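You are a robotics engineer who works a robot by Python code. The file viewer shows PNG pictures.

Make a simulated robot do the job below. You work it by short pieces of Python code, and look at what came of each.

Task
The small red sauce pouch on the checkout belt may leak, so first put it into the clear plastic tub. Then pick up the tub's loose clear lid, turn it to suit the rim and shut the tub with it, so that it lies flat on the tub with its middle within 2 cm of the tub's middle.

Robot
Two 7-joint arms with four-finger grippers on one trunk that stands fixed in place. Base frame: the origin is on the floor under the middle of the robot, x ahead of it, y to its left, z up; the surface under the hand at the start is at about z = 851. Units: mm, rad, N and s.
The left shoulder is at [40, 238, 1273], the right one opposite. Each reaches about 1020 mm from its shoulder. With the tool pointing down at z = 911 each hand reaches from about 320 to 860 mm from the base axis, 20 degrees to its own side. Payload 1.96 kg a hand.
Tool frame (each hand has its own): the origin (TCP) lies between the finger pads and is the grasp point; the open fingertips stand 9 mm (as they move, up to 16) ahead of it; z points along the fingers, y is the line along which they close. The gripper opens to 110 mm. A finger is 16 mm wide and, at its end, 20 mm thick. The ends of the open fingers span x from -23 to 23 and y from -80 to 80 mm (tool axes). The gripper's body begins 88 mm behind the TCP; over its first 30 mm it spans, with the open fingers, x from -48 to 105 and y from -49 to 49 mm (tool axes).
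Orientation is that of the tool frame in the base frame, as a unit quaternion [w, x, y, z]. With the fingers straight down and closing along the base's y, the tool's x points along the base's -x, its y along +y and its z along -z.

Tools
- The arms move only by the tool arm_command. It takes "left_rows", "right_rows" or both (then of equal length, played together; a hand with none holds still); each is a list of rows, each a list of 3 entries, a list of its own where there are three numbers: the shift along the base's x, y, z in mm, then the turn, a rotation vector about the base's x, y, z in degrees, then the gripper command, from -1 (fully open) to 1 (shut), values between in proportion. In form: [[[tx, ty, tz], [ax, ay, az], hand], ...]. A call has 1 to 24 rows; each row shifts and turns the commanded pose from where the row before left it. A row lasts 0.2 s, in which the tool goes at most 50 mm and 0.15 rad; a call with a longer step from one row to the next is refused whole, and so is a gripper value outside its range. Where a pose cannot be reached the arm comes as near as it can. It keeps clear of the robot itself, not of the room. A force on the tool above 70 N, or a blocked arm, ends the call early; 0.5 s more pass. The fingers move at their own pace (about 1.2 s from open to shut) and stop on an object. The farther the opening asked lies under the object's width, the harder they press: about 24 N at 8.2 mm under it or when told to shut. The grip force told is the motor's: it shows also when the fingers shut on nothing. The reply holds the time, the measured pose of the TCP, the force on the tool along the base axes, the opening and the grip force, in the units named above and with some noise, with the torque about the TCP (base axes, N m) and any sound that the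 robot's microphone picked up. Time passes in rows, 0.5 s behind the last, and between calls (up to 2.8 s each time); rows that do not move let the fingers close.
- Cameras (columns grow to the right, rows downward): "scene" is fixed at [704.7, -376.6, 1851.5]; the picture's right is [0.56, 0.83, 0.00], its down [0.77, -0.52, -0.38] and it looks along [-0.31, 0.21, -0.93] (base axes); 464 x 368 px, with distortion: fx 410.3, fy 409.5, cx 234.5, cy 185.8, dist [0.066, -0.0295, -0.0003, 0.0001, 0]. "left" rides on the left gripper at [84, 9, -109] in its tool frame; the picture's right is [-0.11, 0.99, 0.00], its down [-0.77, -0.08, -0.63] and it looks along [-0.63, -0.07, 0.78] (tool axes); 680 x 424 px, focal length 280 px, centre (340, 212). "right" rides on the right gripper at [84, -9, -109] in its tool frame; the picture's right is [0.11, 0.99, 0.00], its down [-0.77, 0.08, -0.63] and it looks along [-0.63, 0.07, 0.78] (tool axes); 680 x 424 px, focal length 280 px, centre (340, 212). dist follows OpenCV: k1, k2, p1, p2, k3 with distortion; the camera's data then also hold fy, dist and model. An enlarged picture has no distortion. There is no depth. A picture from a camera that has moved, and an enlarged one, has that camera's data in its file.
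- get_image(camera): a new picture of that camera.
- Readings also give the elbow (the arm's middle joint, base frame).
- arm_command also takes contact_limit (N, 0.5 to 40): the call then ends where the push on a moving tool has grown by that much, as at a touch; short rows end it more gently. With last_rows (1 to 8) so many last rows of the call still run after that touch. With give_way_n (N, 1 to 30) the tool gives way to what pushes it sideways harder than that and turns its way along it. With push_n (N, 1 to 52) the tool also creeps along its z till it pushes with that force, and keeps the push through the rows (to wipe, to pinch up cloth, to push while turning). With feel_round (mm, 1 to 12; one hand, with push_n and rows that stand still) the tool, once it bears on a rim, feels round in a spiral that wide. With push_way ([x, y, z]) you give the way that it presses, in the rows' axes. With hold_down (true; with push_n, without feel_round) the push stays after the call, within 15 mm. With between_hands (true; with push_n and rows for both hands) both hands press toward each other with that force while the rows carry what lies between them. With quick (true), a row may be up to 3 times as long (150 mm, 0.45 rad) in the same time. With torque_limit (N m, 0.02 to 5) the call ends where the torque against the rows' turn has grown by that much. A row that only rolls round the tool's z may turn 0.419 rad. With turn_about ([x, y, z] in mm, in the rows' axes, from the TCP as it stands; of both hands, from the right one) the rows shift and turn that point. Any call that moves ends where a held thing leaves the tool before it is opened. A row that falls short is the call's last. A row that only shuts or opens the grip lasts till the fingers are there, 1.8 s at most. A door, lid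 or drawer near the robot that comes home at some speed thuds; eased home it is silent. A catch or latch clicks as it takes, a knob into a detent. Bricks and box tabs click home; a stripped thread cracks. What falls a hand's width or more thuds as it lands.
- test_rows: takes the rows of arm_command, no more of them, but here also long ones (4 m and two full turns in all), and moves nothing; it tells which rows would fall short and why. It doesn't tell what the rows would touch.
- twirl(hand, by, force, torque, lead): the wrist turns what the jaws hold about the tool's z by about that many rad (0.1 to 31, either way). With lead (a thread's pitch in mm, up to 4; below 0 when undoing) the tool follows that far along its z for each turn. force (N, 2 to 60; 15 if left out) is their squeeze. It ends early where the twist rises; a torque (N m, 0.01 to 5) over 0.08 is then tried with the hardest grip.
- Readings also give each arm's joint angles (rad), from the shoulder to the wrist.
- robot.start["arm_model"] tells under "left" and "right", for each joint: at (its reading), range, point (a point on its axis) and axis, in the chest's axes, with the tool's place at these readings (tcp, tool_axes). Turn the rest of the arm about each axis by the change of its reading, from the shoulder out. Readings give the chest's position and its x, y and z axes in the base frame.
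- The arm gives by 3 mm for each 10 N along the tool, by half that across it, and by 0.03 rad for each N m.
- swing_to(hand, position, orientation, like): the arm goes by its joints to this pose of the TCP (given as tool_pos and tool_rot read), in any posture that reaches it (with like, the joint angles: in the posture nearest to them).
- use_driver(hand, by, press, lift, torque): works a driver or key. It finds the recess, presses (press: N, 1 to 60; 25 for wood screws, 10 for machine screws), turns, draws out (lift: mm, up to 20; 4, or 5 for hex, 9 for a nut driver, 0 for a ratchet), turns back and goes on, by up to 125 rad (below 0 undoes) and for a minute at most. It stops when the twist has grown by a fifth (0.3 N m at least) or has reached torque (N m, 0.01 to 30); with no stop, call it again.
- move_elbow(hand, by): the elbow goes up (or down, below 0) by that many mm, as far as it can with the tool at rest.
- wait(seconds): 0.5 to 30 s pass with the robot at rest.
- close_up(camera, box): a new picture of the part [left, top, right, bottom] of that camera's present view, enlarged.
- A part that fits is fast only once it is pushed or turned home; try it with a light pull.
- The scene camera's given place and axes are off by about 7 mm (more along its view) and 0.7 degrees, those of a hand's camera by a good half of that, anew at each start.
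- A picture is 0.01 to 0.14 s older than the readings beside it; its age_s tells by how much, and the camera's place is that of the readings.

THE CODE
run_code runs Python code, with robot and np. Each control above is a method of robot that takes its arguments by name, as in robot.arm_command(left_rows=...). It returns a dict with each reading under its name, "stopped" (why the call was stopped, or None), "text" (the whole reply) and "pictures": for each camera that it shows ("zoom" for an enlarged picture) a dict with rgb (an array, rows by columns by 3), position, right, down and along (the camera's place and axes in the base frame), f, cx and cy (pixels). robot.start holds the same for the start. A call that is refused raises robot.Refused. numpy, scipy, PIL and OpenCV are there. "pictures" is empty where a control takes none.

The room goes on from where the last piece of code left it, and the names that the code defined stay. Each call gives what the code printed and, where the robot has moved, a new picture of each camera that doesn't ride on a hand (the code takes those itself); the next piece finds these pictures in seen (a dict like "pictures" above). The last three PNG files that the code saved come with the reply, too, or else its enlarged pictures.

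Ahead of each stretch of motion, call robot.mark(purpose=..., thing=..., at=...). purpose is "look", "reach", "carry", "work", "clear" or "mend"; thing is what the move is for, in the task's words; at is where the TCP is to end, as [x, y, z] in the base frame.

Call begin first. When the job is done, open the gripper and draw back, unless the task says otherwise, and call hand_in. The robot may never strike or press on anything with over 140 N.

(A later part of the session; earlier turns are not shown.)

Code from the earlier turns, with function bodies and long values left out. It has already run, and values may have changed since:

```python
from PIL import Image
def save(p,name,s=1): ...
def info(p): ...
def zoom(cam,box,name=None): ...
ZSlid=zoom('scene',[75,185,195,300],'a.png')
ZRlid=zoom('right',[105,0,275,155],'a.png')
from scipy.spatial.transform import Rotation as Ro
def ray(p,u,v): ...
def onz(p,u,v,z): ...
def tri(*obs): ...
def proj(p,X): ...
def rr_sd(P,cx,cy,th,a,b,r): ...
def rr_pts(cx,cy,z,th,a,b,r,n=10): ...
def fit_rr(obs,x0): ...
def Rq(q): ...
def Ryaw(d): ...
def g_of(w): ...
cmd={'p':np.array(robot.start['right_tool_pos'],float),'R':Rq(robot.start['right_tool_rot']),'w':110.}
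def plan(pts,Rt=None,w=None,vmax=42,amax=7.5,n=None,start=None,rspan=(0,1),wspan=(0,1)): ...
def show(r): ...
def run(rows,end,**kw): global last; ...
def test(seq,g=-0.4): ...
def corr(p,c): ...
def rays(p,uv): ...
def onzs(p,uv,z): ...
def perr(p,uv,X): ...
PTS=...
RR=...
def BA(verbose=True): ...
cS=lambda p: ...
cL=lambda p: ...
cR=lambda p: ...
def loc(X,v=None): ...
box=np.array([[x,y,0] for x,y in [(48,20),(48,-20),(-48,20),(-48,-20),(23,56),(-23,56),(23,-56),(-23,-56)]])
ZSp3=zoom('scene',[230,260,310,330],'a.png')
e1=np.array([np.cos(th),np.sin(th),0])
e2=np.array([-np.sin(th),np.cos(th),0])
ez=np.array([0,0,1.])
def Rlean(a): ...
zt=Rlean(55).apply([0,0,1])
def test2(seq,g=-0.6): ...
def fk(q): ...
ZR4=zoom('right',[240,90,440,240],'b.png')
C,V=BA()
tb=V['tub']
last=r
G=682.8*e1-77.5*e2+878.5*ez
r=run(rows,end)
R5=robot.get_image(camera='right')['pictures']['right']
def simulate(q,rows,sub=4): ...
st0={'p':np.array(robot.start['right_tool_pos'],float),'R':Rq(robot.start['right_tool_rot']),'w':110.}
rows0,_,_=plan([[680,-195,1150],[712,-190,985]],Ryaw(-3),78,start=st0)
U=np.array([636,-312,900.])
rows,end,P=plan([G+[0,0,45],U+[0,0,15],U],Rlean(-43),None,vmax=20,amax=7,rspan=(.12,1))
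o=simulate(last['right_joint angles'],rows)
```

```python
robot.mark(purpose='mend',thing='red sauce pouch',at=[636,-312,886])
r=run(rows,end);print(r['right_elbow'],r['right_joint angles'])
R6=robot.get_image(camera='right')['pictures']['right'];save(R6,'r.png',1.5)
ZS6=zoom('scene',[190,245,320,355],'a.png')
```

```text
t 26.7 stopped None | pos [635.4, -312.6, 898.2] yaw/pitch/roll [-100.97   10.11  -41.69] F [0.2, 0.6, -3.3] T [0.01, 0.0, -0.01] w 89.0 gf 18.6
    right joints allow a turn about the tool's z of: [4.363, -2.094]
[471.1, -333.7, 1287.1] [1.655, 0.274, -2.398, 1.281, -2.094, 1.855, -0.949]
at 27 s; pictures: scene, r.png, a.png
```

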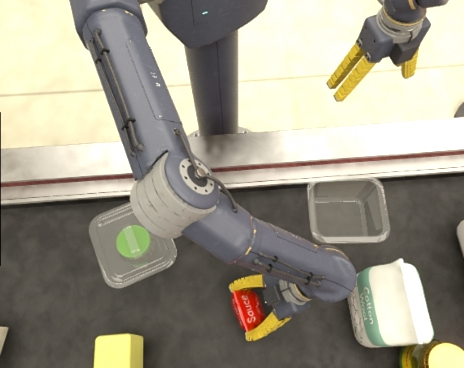

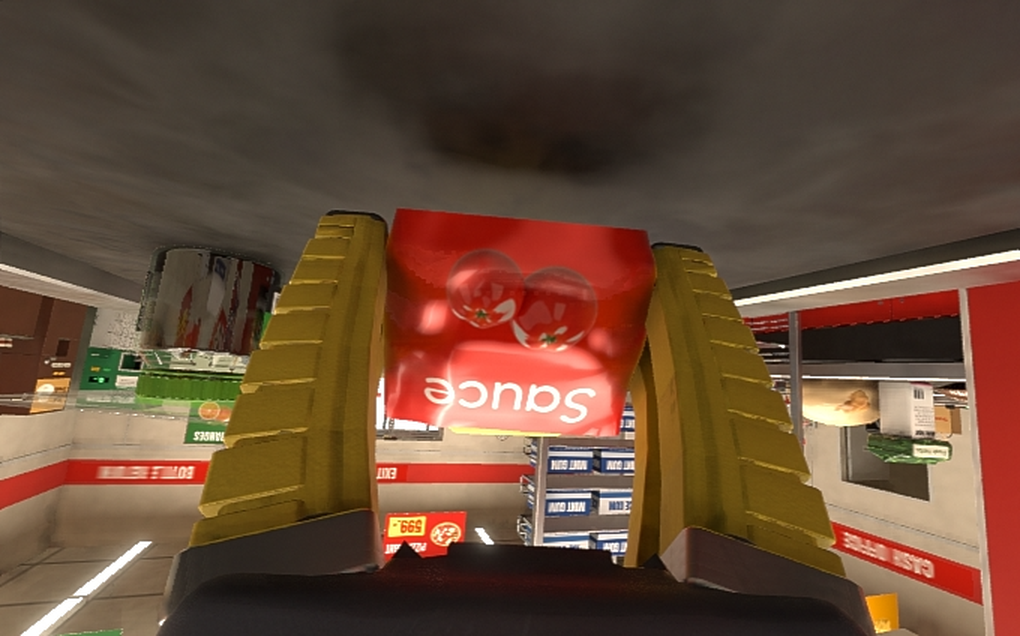

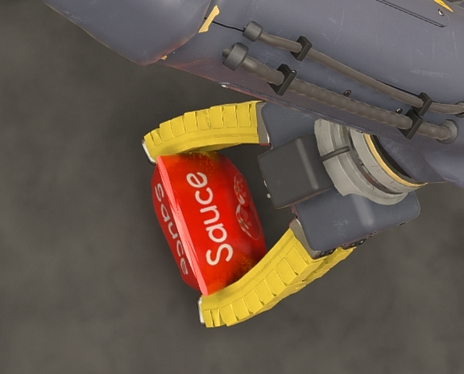

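```python
ZR6=zoom('right',[0,210,170,316],'a.png');print(info(ZR6))
g=g_of(cmd['w'])
rows=[[[0,0,-4],list(map(float,-1.0*e1)),g] for _ in range(3)]+[[[0,0,-2],[0,0,0],g] for _ in range(5)]
end={'p':cmd['p']+[0,0,-22],'R':Rlean(-46)}
r=run(rows,end,contact_limit=2.5)
R7=robot.get_image(camera='right')['pictures']['right'];save(R7,'r.png',1.5)
ZS7=zoom('scene',[190,245,320,355],'b.png')
```

```text
{'position': array([ 663. , -179.5,  922. ]), 'right': array([ 0.9808, -0.1806, -0.0743]), 'down': array([ 0.0457, -0.1575,  0.9864]), 'along': array([-0.1899, -0.9708, -0.1462]), 'f': 1121.7, 'cx': 1360.0, 'cy': 8.0, 'age_s': 0.027}
t 28.7 stopped stopped in row 7 (right hand): the force on the tool changed by as much as was asked; the commanded pose now lies on the row's line, as far along as the tool got | pos [635.0, -311.0, 885.2] yaw/pitch/roll [-100.38   10.68  -45.21] F [-0.1, 0.4, -2.1] T [-0.01, 0.01, 0.05] w 89.0 gf 19.0
    right joints allow a turn about the tool's z of: [4.363, -2.094]
    stopped in row 7 (right hand): the force on the tool changed by as much as was asked; the commanded pose now lies on the row's line, as far along as the tool got
at 29 s; pictures: scene, a.png, r.png, b.png
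```

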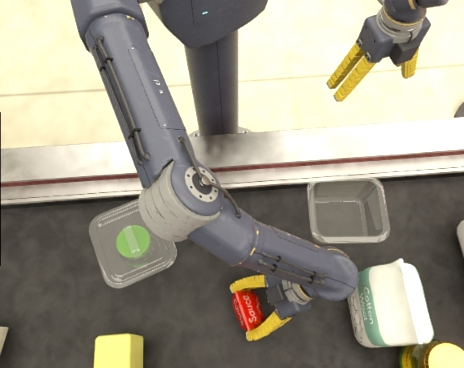

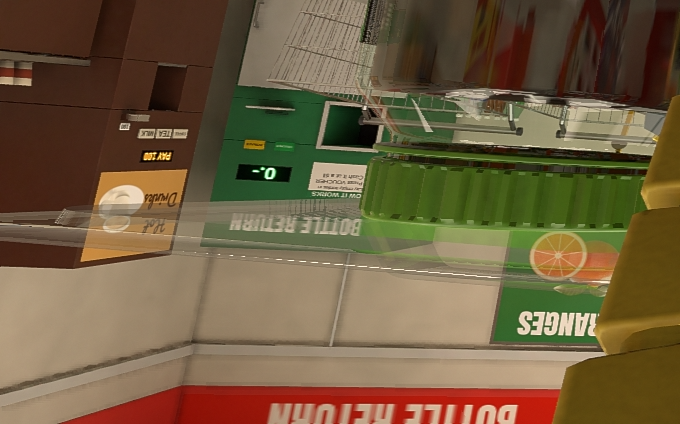

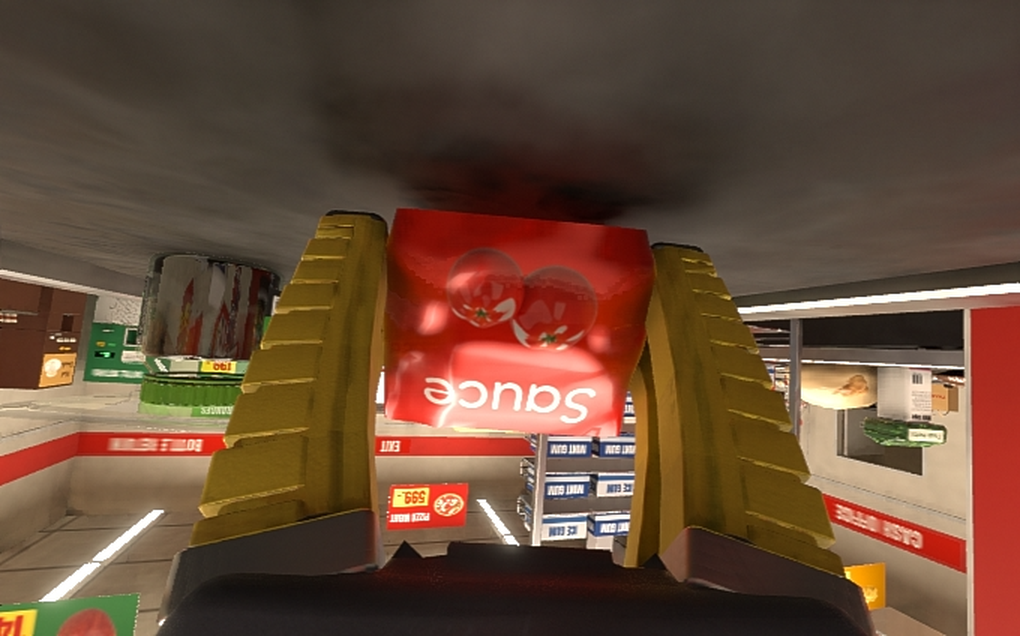

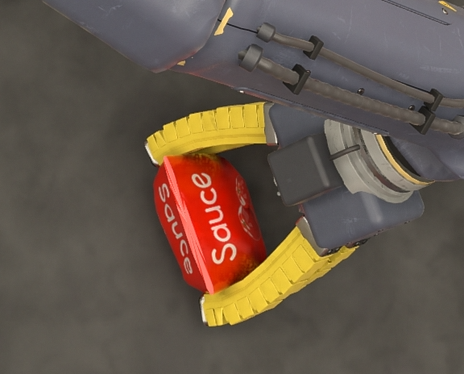

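```python
cmd['p']=np.array([636,-312,886.5])
r=run([[[0,0,0],[0,0,0],-1]],dict(w=110))
R8=robot.get_image(camera='right')['pictures']['right'];save(R8,'r.png',1.5)
ZS8=zoom('scene',[215,265,305,350],'b.png')
```

```text
t 31.3 stopped None | pos [635.1, -311.7, 884.7] yaw/pitch/roll [-100.45   10.53  -45.22] F [-0.6, 0.1, -0.4] T [0.03, 0.01, -0.01] w 109.6 gf 0.1
    right_mean force: [0.56, 0.19, -0.49]
    right joints allow a turn about the tool's z of: [4.363, -2.094]
at 32 s; pictures: scene, r.png, b.png
```

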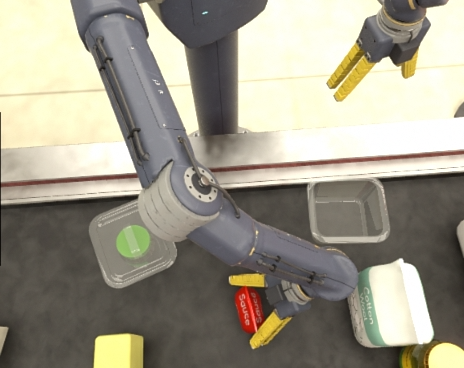

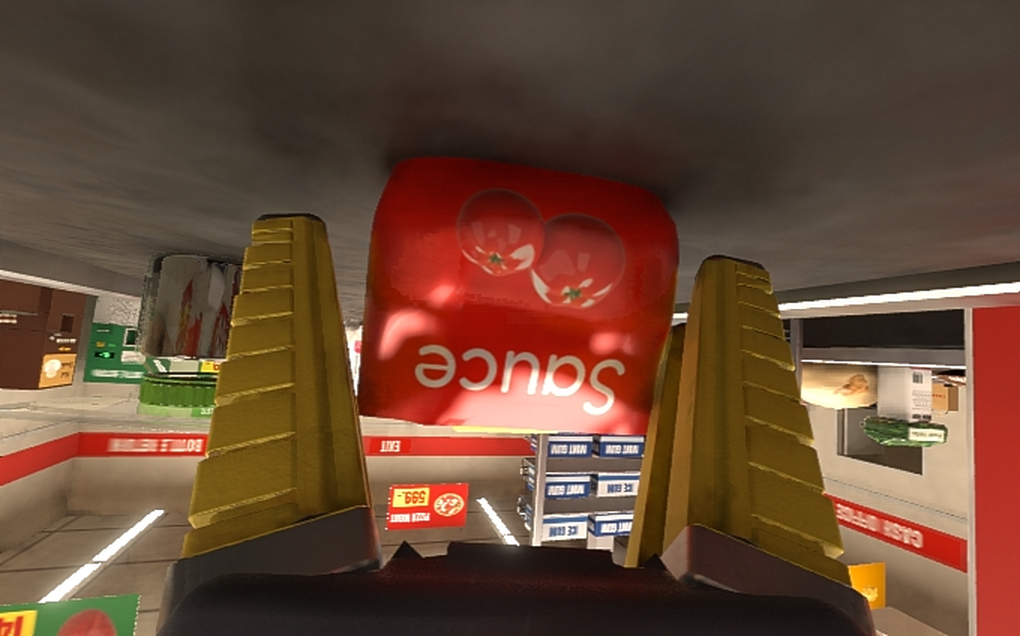

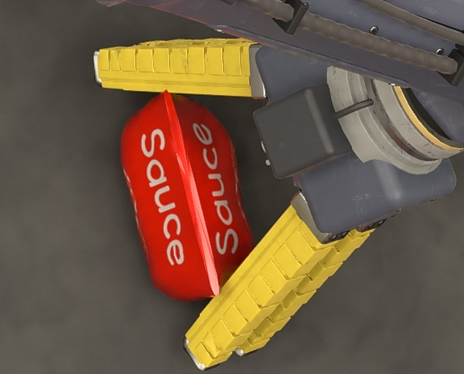

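```python
Q=onzs(cS(ZS8),[(166,91),(217,295)],924);pc=Q.mean(0);d=Q[1]-Q[0];pyaw=np.degrees(np.arctan2(d[1],d[0]));print(Q.round(1),pc.round(1),pyaw,np.linalg.norm(d))
print(tri((cS(ZS8),166,91),(cR(R8),358/1.5,414/1.5)))
def ss(u,a,b): 
    x=np.clip((u-a)/(b-a),0,1);return 0.5*x+0.5*x*x*(3-2*x)
def rows_from(fn,n):
    st=(cmd['p'],cmd['R']);rows=[]
    for i in range(1,n+1):
        p,Rr,w=fn(i/n)
        rows.append([list(map(float,p-st[0])),list(map(float,np.degrees((Rr*st[1].inv()).as_rotvec()))),g_of(w)]);st=(p,Rr)
    return rows,{'p':p,'R':Rr,'w':w}
p0=cmd['p'].copy();p1=np.array([pc[0],pc[1],965.])
def fn(u):
    p=p0.copy();p[2]+=(p1[2]-p0[2])*ss(u,0,.42);p[:2]+=(p1-p0)[:2]*ss(u,0,.8)
    return p,Ro.from_rotvec(np.radians(-46*(1-ss(u,.05,.6)))*e1)*Ryaw(-104.7+(pyaw+104.7)*ss(u,.33,1)),110-30*ss(u,.45,.95)
rows,end=rows_from(fn,22)
print(max(np.linalg.norm(r_[1]) for r_ in rows))
for q,pts in simulate(last['right_joint angles'],rows)[::3]: print(q.round(2),pts[3].round(),pts[5].round())
tr=robot.test_rows(right_rows=rows)['text'];print(tr)
if tr.startswith('every'):
    robot.mark(purpose='mend',thing='red sauce pouch',at=[float(pc[0]),float(pc[1]),878])
    r=run(rows,end);print(r['right_elbow'],r['right_joint angles'])
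    R9=robot.get_image(camera='right')['pictures']['right'];save(R9,'r.png',1.5)
    ZR9=zoom('right',[250,35,440,235],'a.png')
```

```text
[[ 596.  -290.3  924. ]
 [ 687.  -323.7  924. ]] [ 641.5 -307.   924. ] -20.140443256537218 96.9225689064863
(array([ 596.1, -290.3,  922.8]), [0.3, 0.3])
7.254646942509677
[ 1.6   0.27 -2.34  1.24 -2.23  1.98 -1.  ] [ 473. -333. 1262.] [ 677. -153. 1050.]
[ 1.65  0.38 -2.24  1.35 -2.2   1.91 -0.98] [ 461. -377. 1288.] [ 672. -178. 1100.]
[ 1.69  0.53 -2.1   1.47 -2.15  1.81 -0.96] [ 435. -438. 1304.] [ 661. -221. 1158.]
[ 1.68  0.67 -1.99  1.53 -2.05  1.66 -1.16] [ 406. -488. 1301.] [ 649. -270. 1189.]
[ 1.66  0.75 -1.93  1.56 -1.95  1.52 -1.5 ] [ 385. -517. 1292.] [ 640. -306. 1192.]
[ 1.67  0.74 -1.96  1.56 -1.92  1.49 -1.86] [ 386. -515. 1297.] [ 641. -307. 1192.]
[ 1.69  0.74 -1.99  1.56 -1.9   1.46 -2.2 ] [ 387. -514. 1302.] [ 641. -307. 1192.]
[ 1.7   0.73 -2.01  1.56 -1.88  1.45 -2.42] [ 387. -513. 1306.] [ 641. -307. 1192.]
every row is in reach
t 36.9 stopped None | pos [641.1, -306.2, 963.2] yaw/pitch/roll [-20.28  -0.13   0.09] F [-0.5, -0.3, -0.4] T [-0.01, 0.01, 0.01] w 80.3 gf 2.2
    right joints allow a turn about the tool's z of: [5.934, -0.524]
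[387.2, -510.6, 1307.8] [1.705, 0.735, -2.014, 1.559, -1.876, 1.443, -2.421]
at 38 s; pictures: scene, r.png, a.png
```

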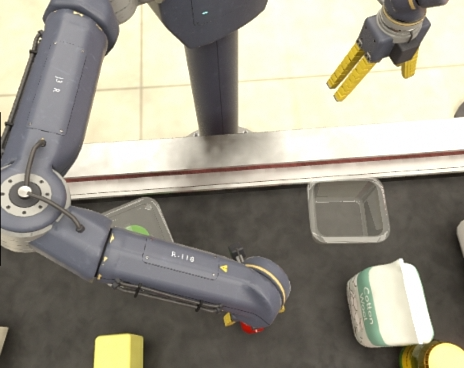

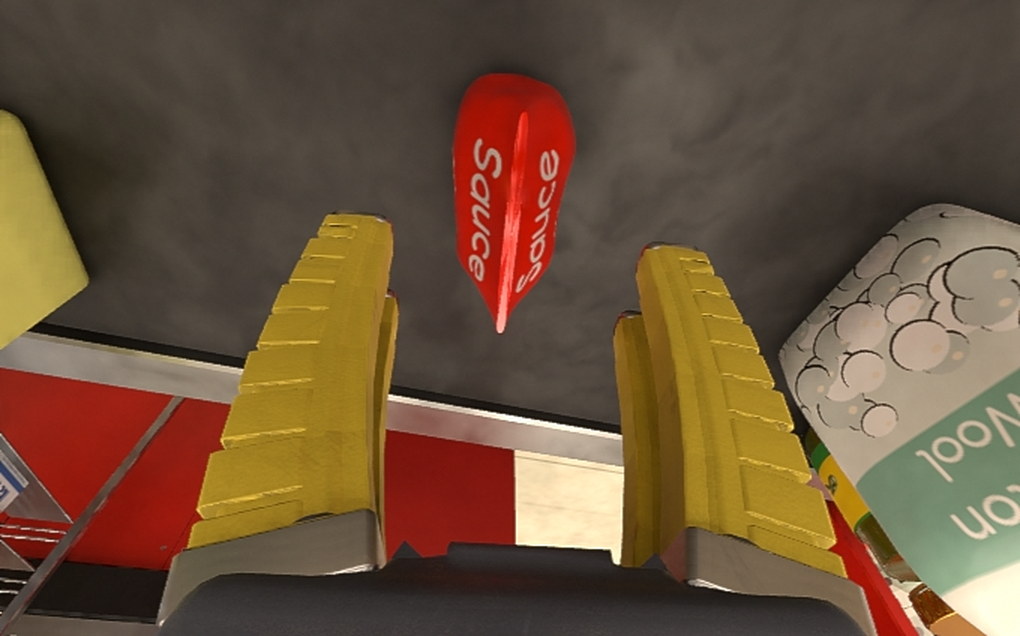

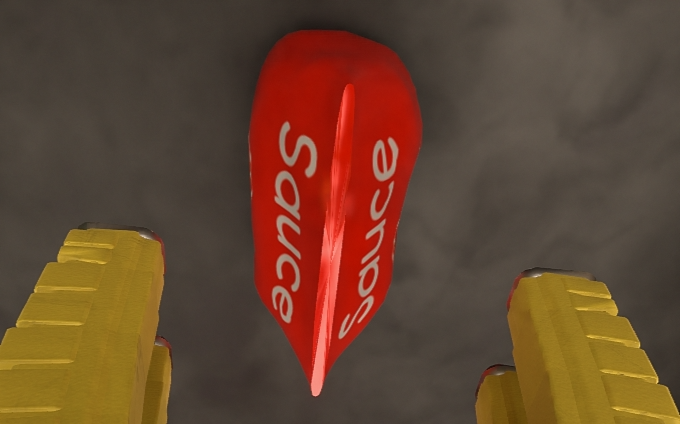

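```python
Q=onzs(cR(ZR9),[(349,86),(316,393)],924);pc=Q.mean(0);d=Q[1]-Q[0];pyaw=np.degrees(np.arctan2(d[1],d[0]));print(Q.round(1),pc.round(1),pyaw)
assert np.linalg.norm(pc[:2]-cmd['p'][:2])<5
robot.mark(purpose='mend',thing='red sauce pouch',at=[float(pc[0]),float(pc[1]),876])
rows,end,P=plan([[pc[0],pc[1],930],[pc[0],pc[1],877]],Ryaw(pyaw),78,vmax=26)
rows+=[[[0,0,0],[0,0,0],g_of(32)]];end['w']=32
r=run(rows,end)
R10=robot.get_image(camera='right')['pictures']['right'];save(R10,'r.png',1.5)
```

```text
[[ 595.1 -291.   924. ]
 [ 686.8 -323.7  924. ]] [ 640.9 -307.3  924. ] -19.620238561666987
t 40.7 stopped None | pos [641.6, -308.5, 875.6] yaw/pitch/roll [-19.7   0.   -0. ] F [0.4, -1.1, 1.4] T [0.02, 0.0, 0.01] w 44.2 gf 25.0
    right joints allow a turn about the tool's z of: [5.934, -0.524]
at 41 s; pictures: scene, r.png
```

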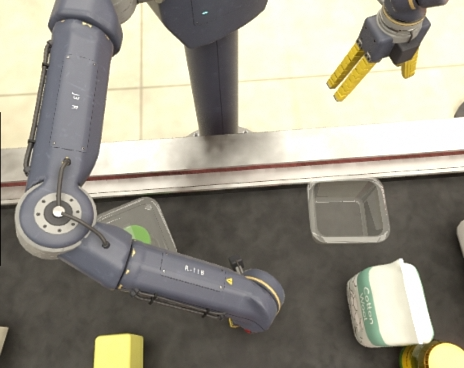

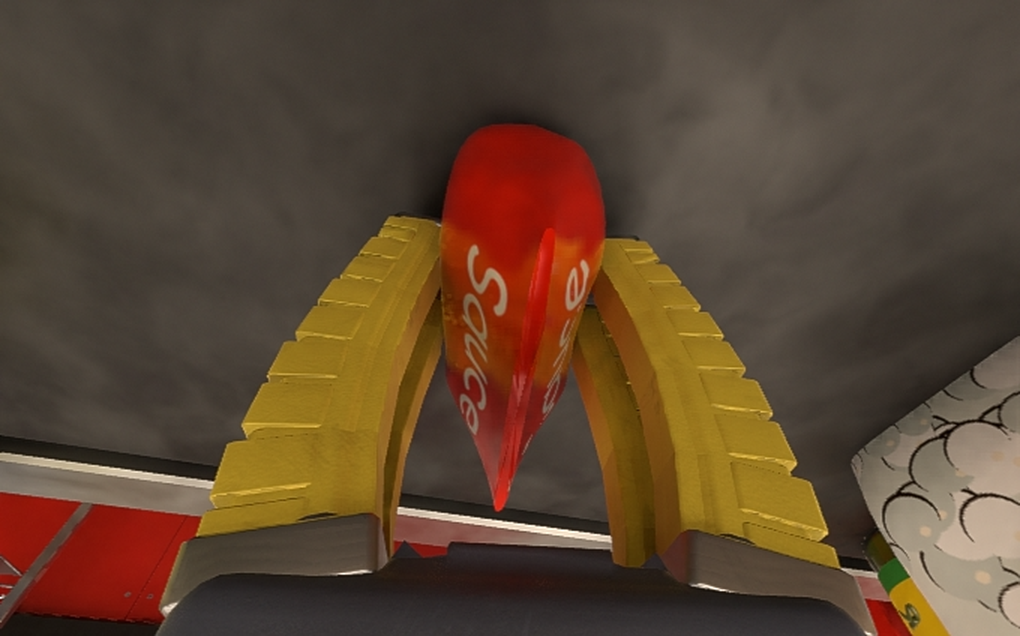

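```python
robot.mark(purpose='carry',thing='red sauce pouch',at=[float(tb[0]),float(tb[1]),880])
rows,end,P=plan([cmd['p']+[0,3,30]],None,None,vmax=14)
r=run(rows,end)
R11=robot.get_image(camera='right')['pictures']['right'];save(R11,'r.png',1.5)
def redbox(p):
    a=p['rgb'].astype(int);m=(a[...,0]>80)&(a[...,0]>2.5*a[...,1])&(a[...,0]>2.5*a[...,2]);m[:,:290]=0;m[:,410:]=0;m[230:]=0
    ys,xs=np.nonzero(m);return xs.min(),xs.max(),ys.min(),xs.mean().round(1)
print(redbox(R10),redbox(R11))
```

```text
t 42.1 stopped None | pos [641.0, -304.9, 906.5] yaw/pitch/roll [-19.7   0.   -0. ] F [-0.3, 0.4, -1.5] T [-0.03, -0.06, 0.01] w 43.1 gf 25.9
    right joints allow a turn about the tool's z of: [5.934, -0.524]
(np.int64(295), np.int64(403), np.int64(83), np.float64(346.9)) (np.int64(296), np.int64(402), np.int64(83), np.float64(346.7))
at 42 s; pictures: scene, r.png
```

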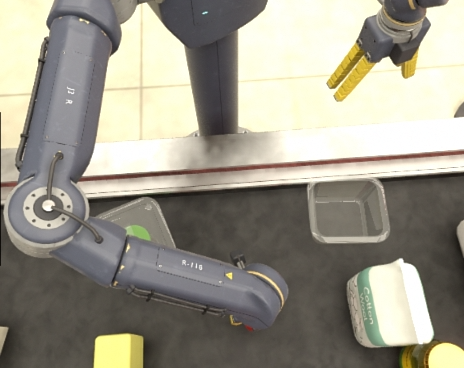

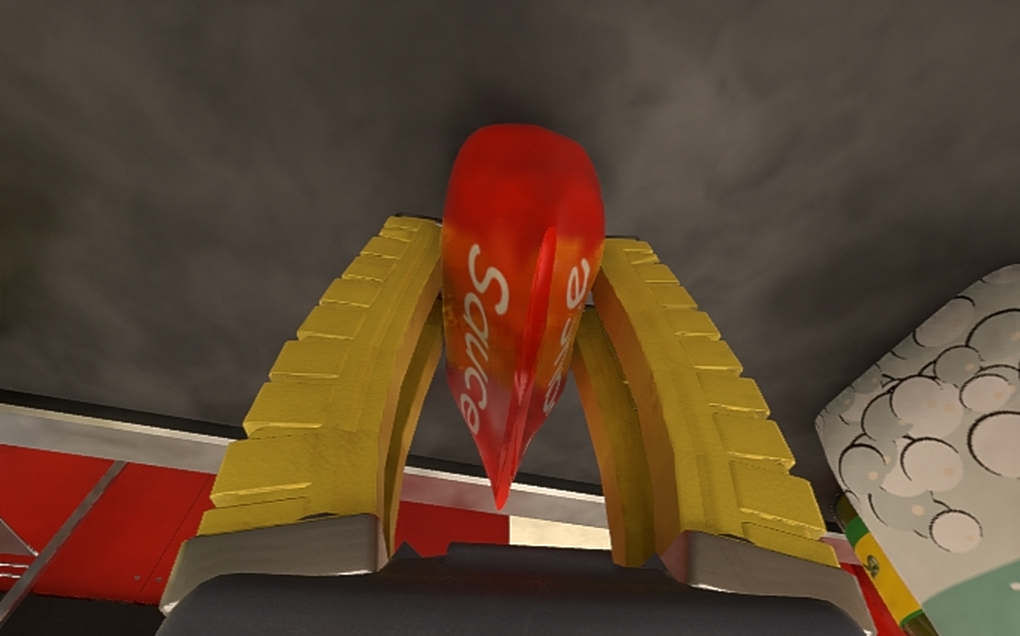

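```python
tyaw=np.degrees(tb[3])
rows,end,P=plan([[636,-290,1010],[592,-170,1005],[tb[0],tb[1]-25,1005],[tb[0],tb[1],985]],Ryaw(tyaw),None,vmax=32)
Rr=cmd['R']
for i,row in enumerate(rows):
    Rr=Ro.from_rotvec(np.radians(row[1]))*Rr;B=P[i+1]+Rr.apply(box)
    print(P[i+1].round(),'bag',rr_sd(B,796,-70,np.radians(-29.6),152,100,10).min().round(),'tub',rr_sd(B,*tb[:2],*tb[3:]).min().round(),'bottom z',(P[i+1][2]-26).round())
tr=robot.test_rows(right_rows=rows)['text'];print(tr);assert tr.startswith('every')
r=run(rows,end);print(r['right_elbow'],r['right_joint angles'])
R12=robot.get_image(camera='right')['pictures']['right'];save(R12,'r.png',1.5);print(redbox(R12))
ZL12=zoom('left',[220,120,420,300],'b.png')
```

```text
[ 641. -303.  912.] bag 171.0 tub 141.0 bottom z 886.0
[ 639. -299.  928.] bag 168.0 tub 137.0 bottom z 902.0
[ 635. -287.  951.] bag 159.0 tub 124.0 bottom z 925.0
[ 628. -264.  971.] bag 143.0 tub 100.0 bottom z 945.0
[ 620. -236.  985.] bag 123.0 tub 72.0 bottom z 959.0
[ 613. -206.  993.] bag 101.0 tub 41.0 bottom z 967.0
[ 607. -175.  998.] bag 82.0 tub 10.0 bottom z 972.0
[ 601. -144. 1000.] bag 69.0 tub -19.0 bottom z 974.0
[ 596. -112. 1001.] bag 66.0 tub -40.0 bottom z 975.0
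[ 592.  -80. 1000.] bag 67.0 tub -59.0 bottom z 974.0
[588. -49. 997.] bag 71.0 tub -70.0 bottom z 971.0
[587. -22. 993.] bag 81.0 tub -48.0 bottom z 967.0
[586.  -7. 988.] bag 88.0 tub -36.0 bottom z 962.0
[586.  -3. 985.] bag 91.0 tub -33.0 bottom z 959.0
every row is in reach
t 47.5 stopped None | pos [582.5, -2.3, 982.2] yaw/pitch/roll [-33.61  -0.03   0.11] F [0.2, 0.7, -1.9] T [-0.03, -0.02, -0.02] w 43.1 gf 25.9
    right joints allow a turn about the tool's z of: [5.236, -1.396]
[475.2, -317.4, 1304.1] [1.663, 0.25, -1.876, 1.611, -1.936, 1.531, -1.669]
(np.int64(296), np.int64(402), np.int64(83), np.float64(346.4))
at 48 s; pictures: scene, r.png, b.png
```

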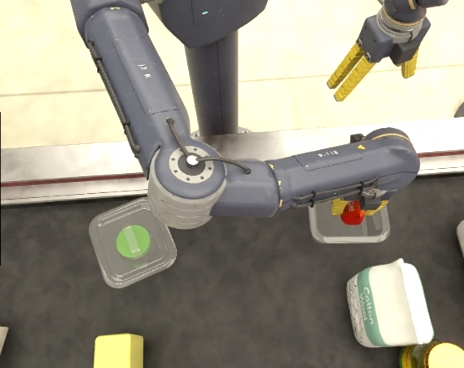

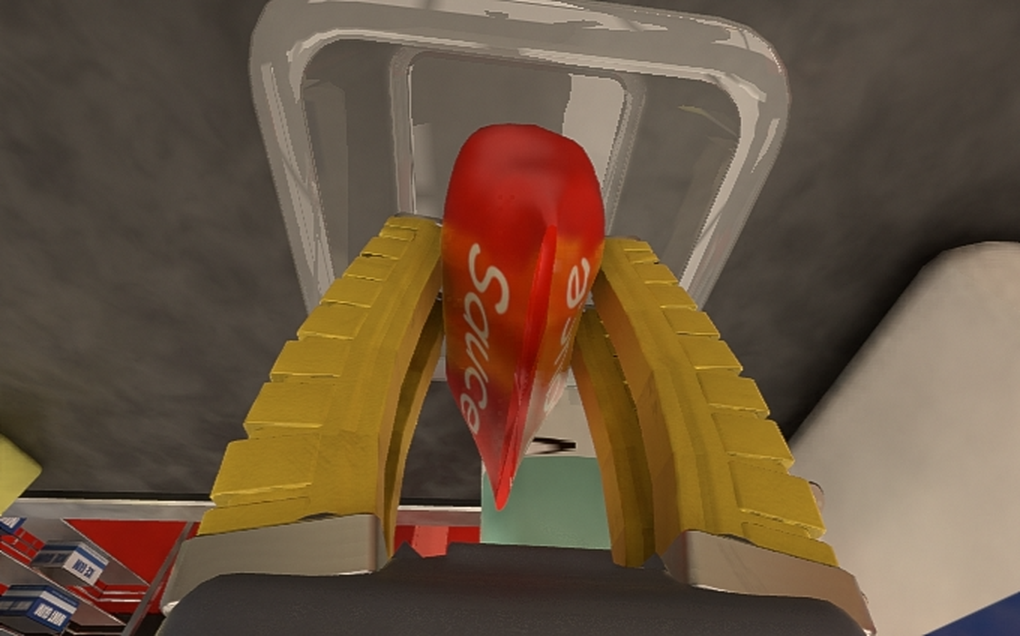

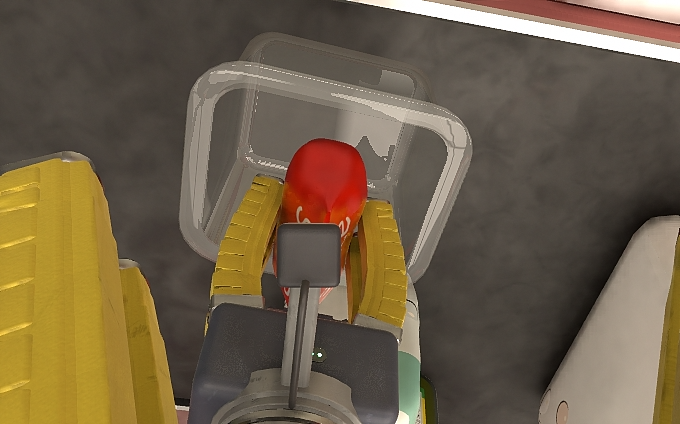

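```python
tubR12=[(u/1.5,v/1.5) for u,v in [(268,3),(254,30),(249,70),(256,120),(280,215),(303,300),(712,298),(748,215),(780,145),(791,95),(780,55),(750,28),(710,14),(620,4)]]
print(rr_sd(onzs(cR(R12),tubR12,tb[2]),*tb[:2],*tb[3:]).round(1))
RR['tub'][1].append(('R',R12,tubR12))
C,V=BA(False);tb=V['tub'];print(tb.round(1),np.degrees(tb[3]),V['lid'].round(1),C['R'].round(2))
print('floor',loc(onzs(cR(R12),[(u/1.5,v/1.5) for u,v in [(411,100),(414,200),(520,64),(622,120),(390,100),(643,110)]],854)))
print('hand',loc(np.array(last['right_tool_pos'])))
zs=last['right_tool_pos'][2]+924-875.6
print('seam',loc(onzs(cR(R12),[(552/1.5,226/1.5),(500/1.5,509/1.5)],zs)))
```

```text
[ 0.3  0.3  0.3  1.2  1.3  0.8  2.2 -0.3 -1.1  0.   0.6  0.7  1.8  1.2]
[585.6  -2.8 946.4  -0.6 162.1 176.   35.4] -33.31679133892642 [ 383.  -441.6  958.5   -0.2  175.3  159.9   32.1] [-0.29 -0.01 -0.08 -0.32  1.   -4.49]
floor [[-29.4 -55.3 854. ]
 [ 25.5 -55.9 854. ]
 [-51.3  -0.9 854. ]
 [-31.3  56.3 854. ]
 [-28.2 -66.1 854. ]
 [-37.3  65.9 854. ]]
hand [[ -2.9  -1.3 982.2]]
seam [[ -53.4    1.2 1030.6]
 [  44.     1.2 1030.6]]
at 48 s; pictures: none, as the robot has not moved
```

```python
t1=np.array([np.cos(tb[3]),np.sin(tb[3]),0]);t2=np.array([-t1[1],t1[0],0])
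tgt=cmd['p']+3.8*t1+0.8*t2;tgt[2]=896
rows,end,P=plan([[tgt[0],tgt[1],960],tgt],None,None,vmax=20)
r=run(rows,end)
if r['stopped'] is None and np.linalg.norm(np.array(r['right_wrist_force'])-[0,0,-2])<3:
    g=g_of(cmd['w']);rows=[[[0,0,-4],[0,0,0],g]]*3+[[[0,0,-2],[0,0,0],g]]*5
    r=run(rows,{'p':cmd['p']+[0,0,-22]},contact_limit=2.5)
R13=robot.get_image(camera='right')['pictures']['right'];save(R13,'r.png',1.5);print(redbox(R13),loc(np.array(r['right_tool_pos'])))
ZL13=zoom('left',[220,120,420,300],'b.png')
```

```text
t 49.9 stopped None | pos [589.8, -3.1, 893.7] yaw/pitch/roll [-33.61  -0.03   0.11] F [0.4, -0.1, -1.6] T [-0.04, 0.0, 0.01] w 43.1 gf 25.3
    right joints allow a turn about the tool's z of: [5.061, -1.396]
t 51.6 stopped stopped in row 6 (right hand): the force on the tool changed by as much as was asked; the commanded pose now lies on the row's line, as far along as the tool got | pos [588.9, -3.9, 881.4] yaw/pitch/roll [-33.61  -0.03   0.11] F [-0.7, 0.1, -1.9] T [-0.03, -0.05, -0.04] w 43.1 gf 25.1
    right joints allow a turn about the tool's z of: [5.061, -1.396]
    stopped in row 6 (right hand): the force on the tool changed by as much as was asked; the commanded pose now lies on the row's line, as far along as the tool got
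(np.int64(296), np.int64(402), np.int64(101), np.float64(346.7)) [[  3.3   0.9 881.4]]
at 52 s; pictures: scene, r.png, b.png
```

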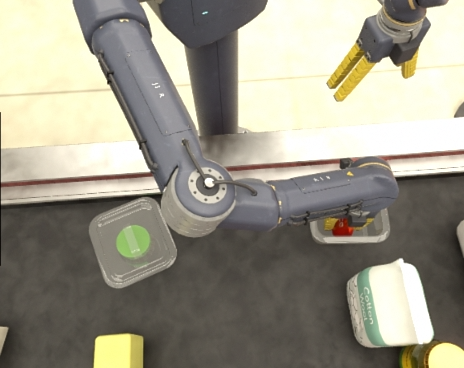

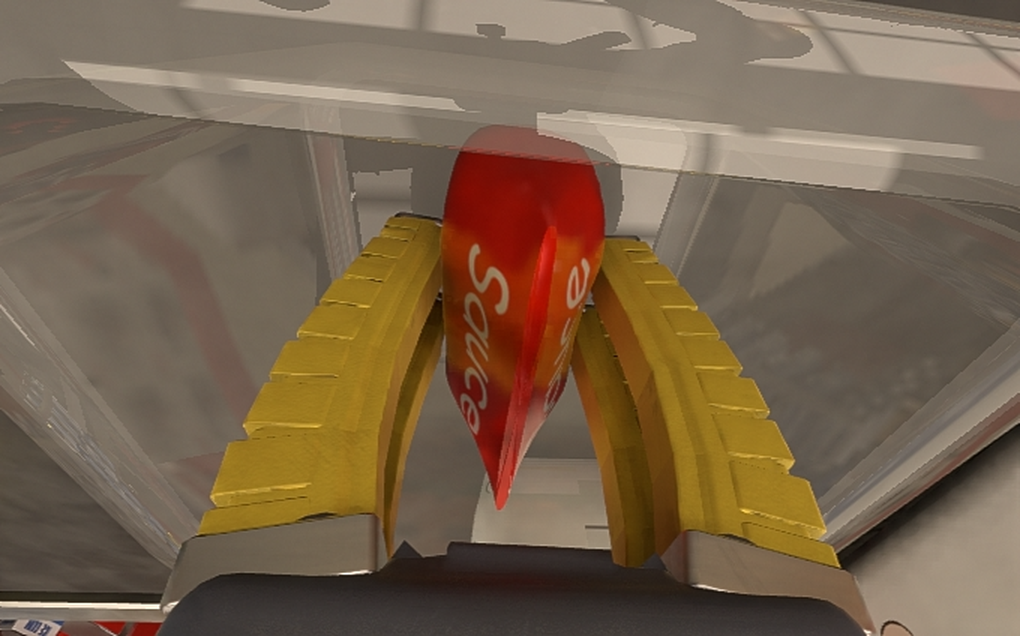

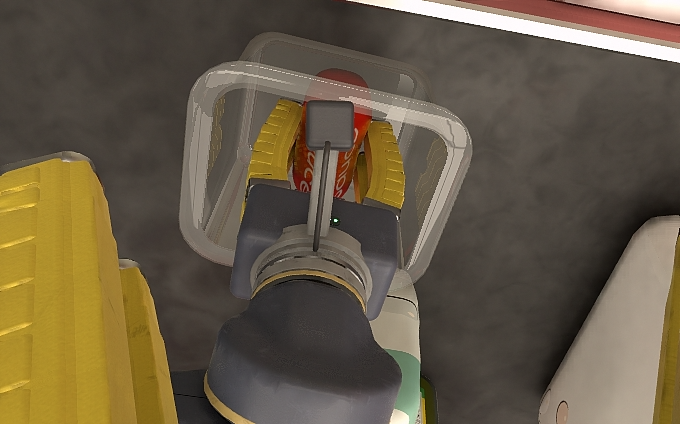

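```python
ZSh=zoom('scene',[100,212,170,272]);save(ZSh,'a.png',2)
save(ZRlid,'b.png',2)
ld=V['lid']
for a,b in [((190,131),(308,177)),((215,123),(346,175)),((219,222),(350,305)),((245,211),(388,305))]:
    X,e=tri((cS(ZSlid),*a),(cR(ZRlid),*b));print(X,e,loc(X,ld))
im=Image.fromarray(ZR6['rgb']).crop((280,180,640,340)).resize((1440,640),Image.LANCZOS);im.save('c.png')
for z in (950,960,970,980): print(z,((proj(cR(ZR6),np.array([ld[0],ld[1],z]))-[280,180])*4).round())
```

```text
[ 352.1 -441.1  983.9] [1.3, 1.3] [[-30.5  -5.  983.9]]
[ 354.2 -425.2  978.8] [1.1, 1.1] [[-31.2  11.1 978.8]]
[ 414.  -454.3  974.8] [2.4, 2.4] [[ 32.8  -7.1 974.8]]
[ 416.8 -436.2  972.4] [3.2, 3.2] [[ 32.4  11.2 972.4]]
950 [[986.  87.]]
960 [[959. 235.]]
970 [[932. 384.]]
980 [[906. 535.]]
at 52 s; pictures: a.png, b.png, c.png
```

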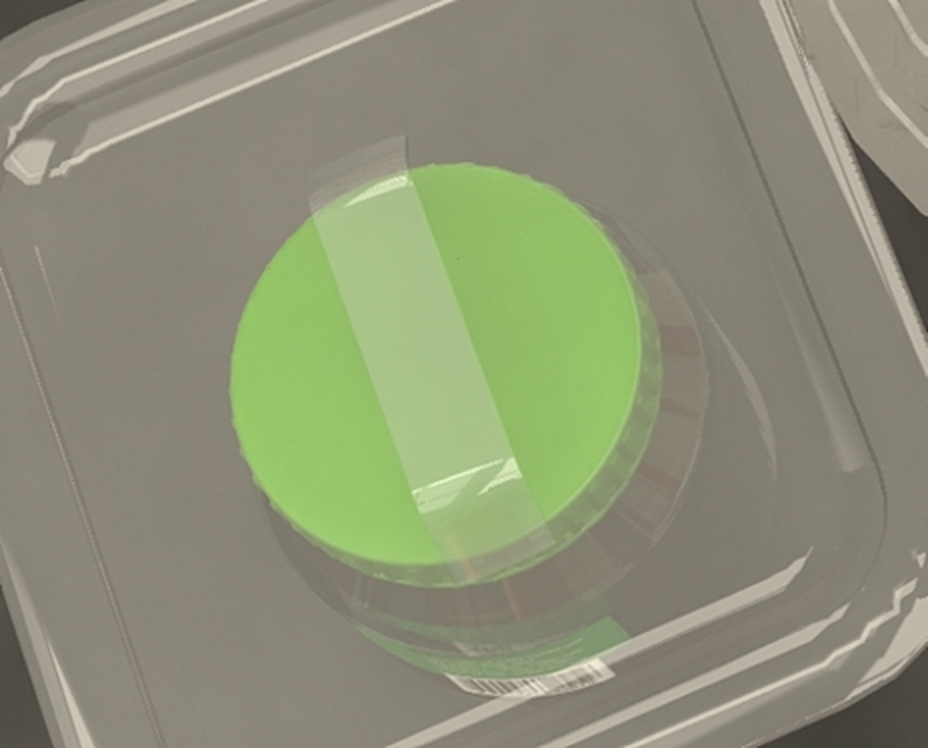

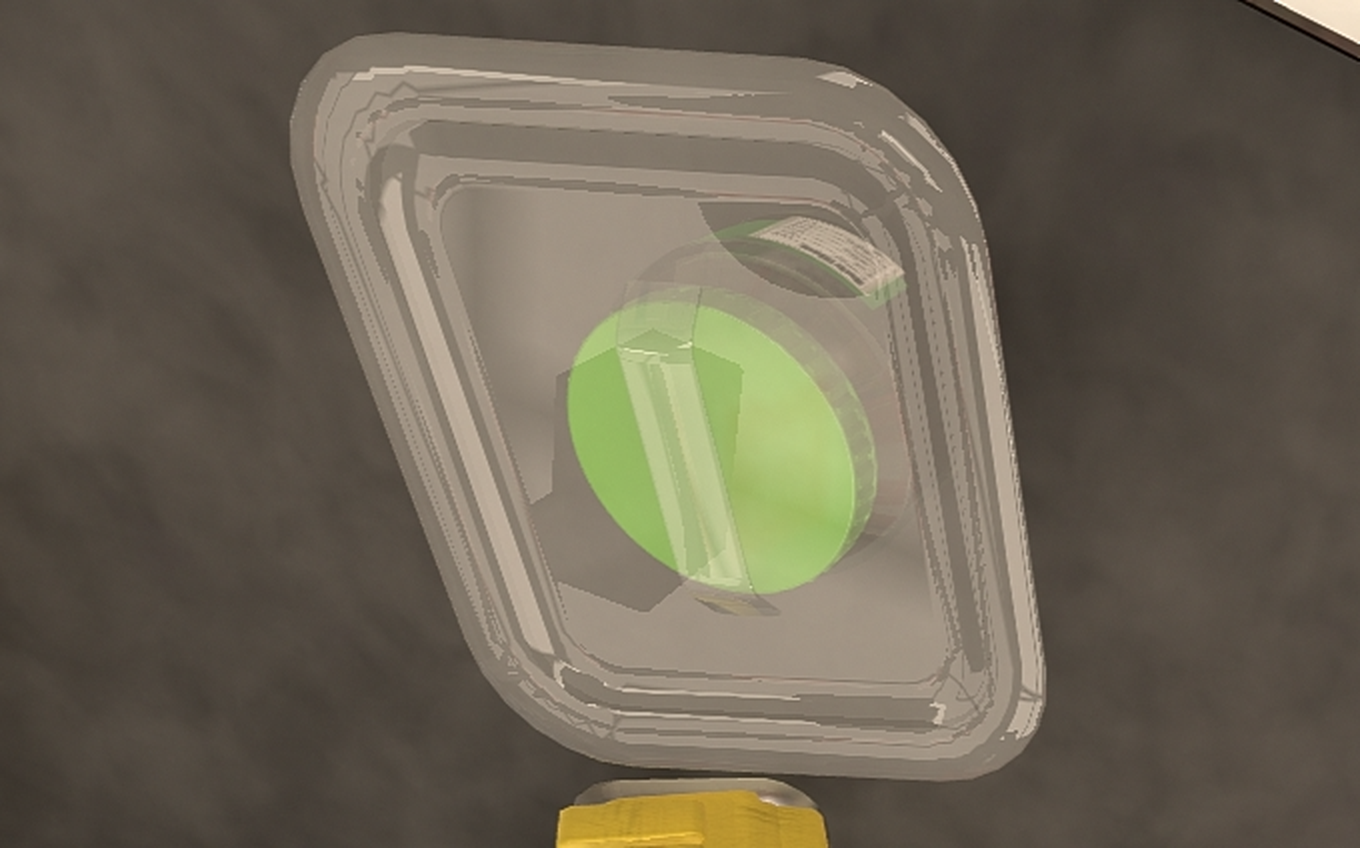

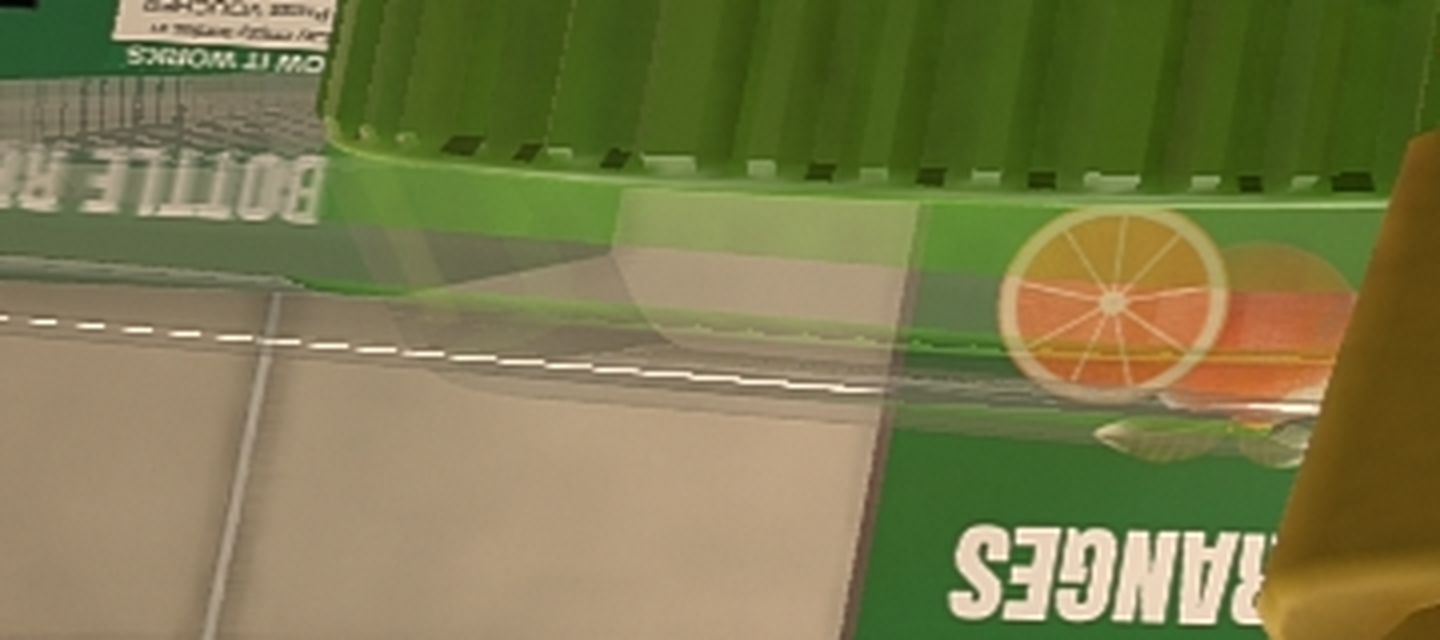

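```python
robot.mark(purpose='clear',thing='red sauce pouch',at=[588,-4,990])
off=np.array([0,0,0.])
cmd['p']=np.array(last['right_tool_pos'],float)+[0,0,0.5]
cmd['w']=63
rowsA=[[[0,0,0],[0,0,0],g_of(63)]]*2+[[[0,0,dz],[0,0,0],g_of(63)] for dz in (5,13,22,28,25,12)]
r=run(rowsA,{'p':cmd['p']+[0,0,105]})
R14=robot.get_image(camera='right')['pictures']['right'];save(R14,'r.png',1.5)
ZL14=zoom('left',[220,120,420,300],'b.png')
```

```text
t 54.3 stopped None | pos [589.1, -4.6, 986.5] yaw/pitch/roll [-33.61  -0.07   0.22] F [0.3, 0.2, 0.6] T [-0.03, 0.02, -0.01] w 64.2 gf 3.0
    right joints allow a turn about the tool's z of: [5.236, -1.222]
at 55 s; pictures: scene, r.png, b.png
```

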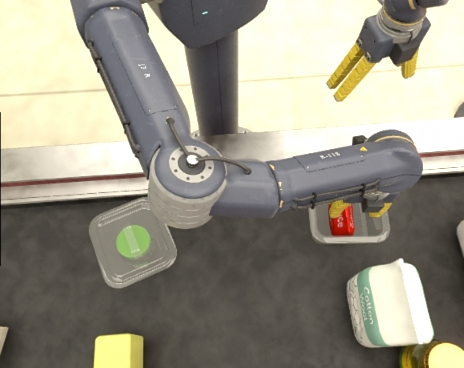

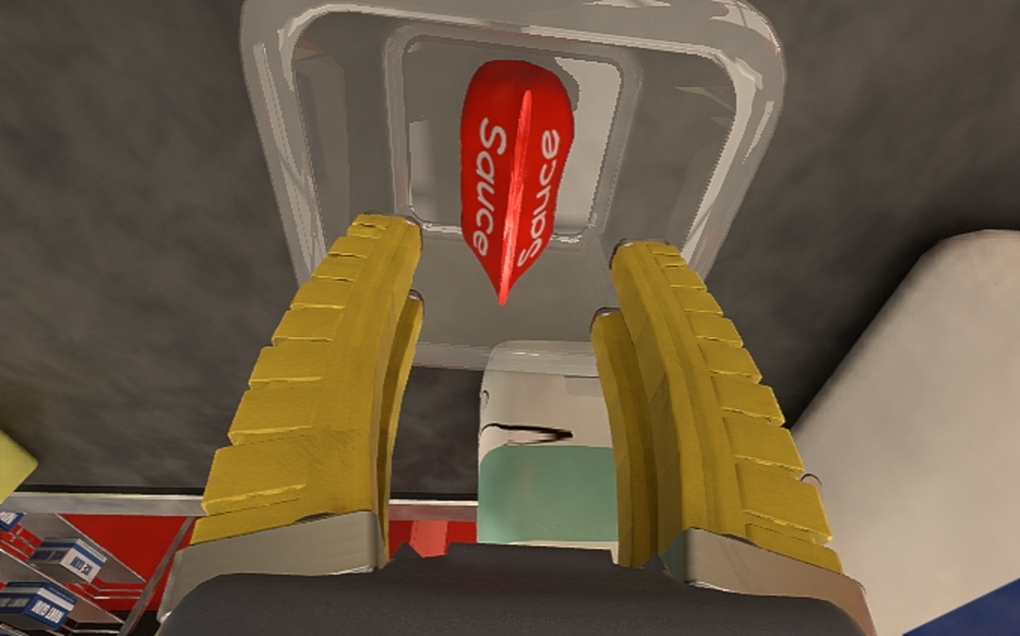

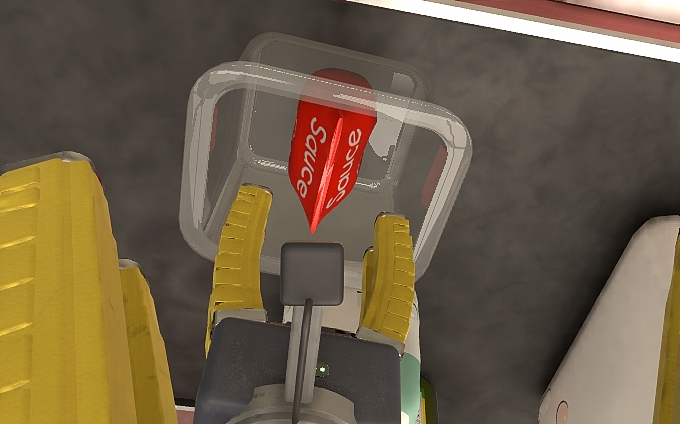

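```python
ZR14=zoom('right',[130,0,550,262],'c.png')
lyaw=np.degrees(ld[3]);tyaw=np.degrees(tb[3])
H=np.array([ld[0],ld[1],1008.])
for y in (tyaw+90,tyaw-90):
    test([(H,lyaw),(H-[0,0,35],lyaw),(H,lyaw),([tb[0],tb[1],1000],y),([tb[0],tb[1],960],y),([tb[0],tb[1],1060],y)])
rows,end,P=plan([[575,-40,1050],[400,-410,1075],H],Ryaw(lyaw),40,vmax=42,wspan=(.2,.8))
for q,pts in simulate(last['right_joint angles'],rows)[::3]: print(q.round(2),pts[3].round(),pts[5].round())
tr=robot.test_rows(right_rows=rows)['text'];print(len(rows),tr);assert tr.startswith('every')
robot.mark(purpose='reach',thing="tub's clear lid",at=[float(ld[0]),float(ld[1]),973])
r=run(rows,end);print(r['right_elbow'],r['right_joint angles'])
R15=robot.get_image(camera='right')['pictures']['right'];save(R15,'r.png',1.5)
ZR15=zoom('right',[240,60,440,220]);save(ZR15,'a.png',1.5)
```

```text
right hand would fall short: row 4, 5, 6 (row 4: joint 7 at its end (1 is at the shoulder); short by 50.0 mm and 0.122 rad; another posture of the arm reaches the last pose)
every row is in reach
[ 1.67  0.26 -1.87  1.6  -1.93  1.54 -1.7 ] [ 474. -321. 1309.] [ 590.   -9. 1219.]
[ 1.75  0.45 -1.88  1.83 -1.92  1.56 -1.75] [ 448. -401. 1339.] [ 555.  -84. 1253.]
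[ 1.83  0.7  -1.93  2.06 -1.94  1.56 -1.88] [ 388. -501. 1355.] [ 507. -188. 1270.]
[ 1.93  0.98 -2.03  2.21 -1.97  1.58 -2.12] [ 299. -590. 1355.] [ 457. -294. 1274.]
[ 2.04  1.28 -2.16  2.27 -2.06  1.66 -2.46] [ 185. -654. 1326.] [ 407. -398. 1262.]
[ 2.04  1.41 -2.22  2.27 -2.13  1.66 -2.63] [ 135. -671. 1300.] [ 385. -443. 1235.]
16 every row is in reach
t 58.2 stopped None | pos [384.2, -442.2, 1008.5] yaw/pitch/roll [-10.33   0.12  -0.1 ] F [-0.4, 0.8, -0.4] T [-0.05, -0.01, -0.01] w 41.2 gf 3.7
    right joints allow a turn about the tool's z of: [5.585, -0.349]
[134.9, -671.3, 1298.9] [2.018, 1.414, -2.183, 2.269, -2.135, 1.674, -2.628]
at 58 s; pictures: scene, c.png, r.png, a.png
```

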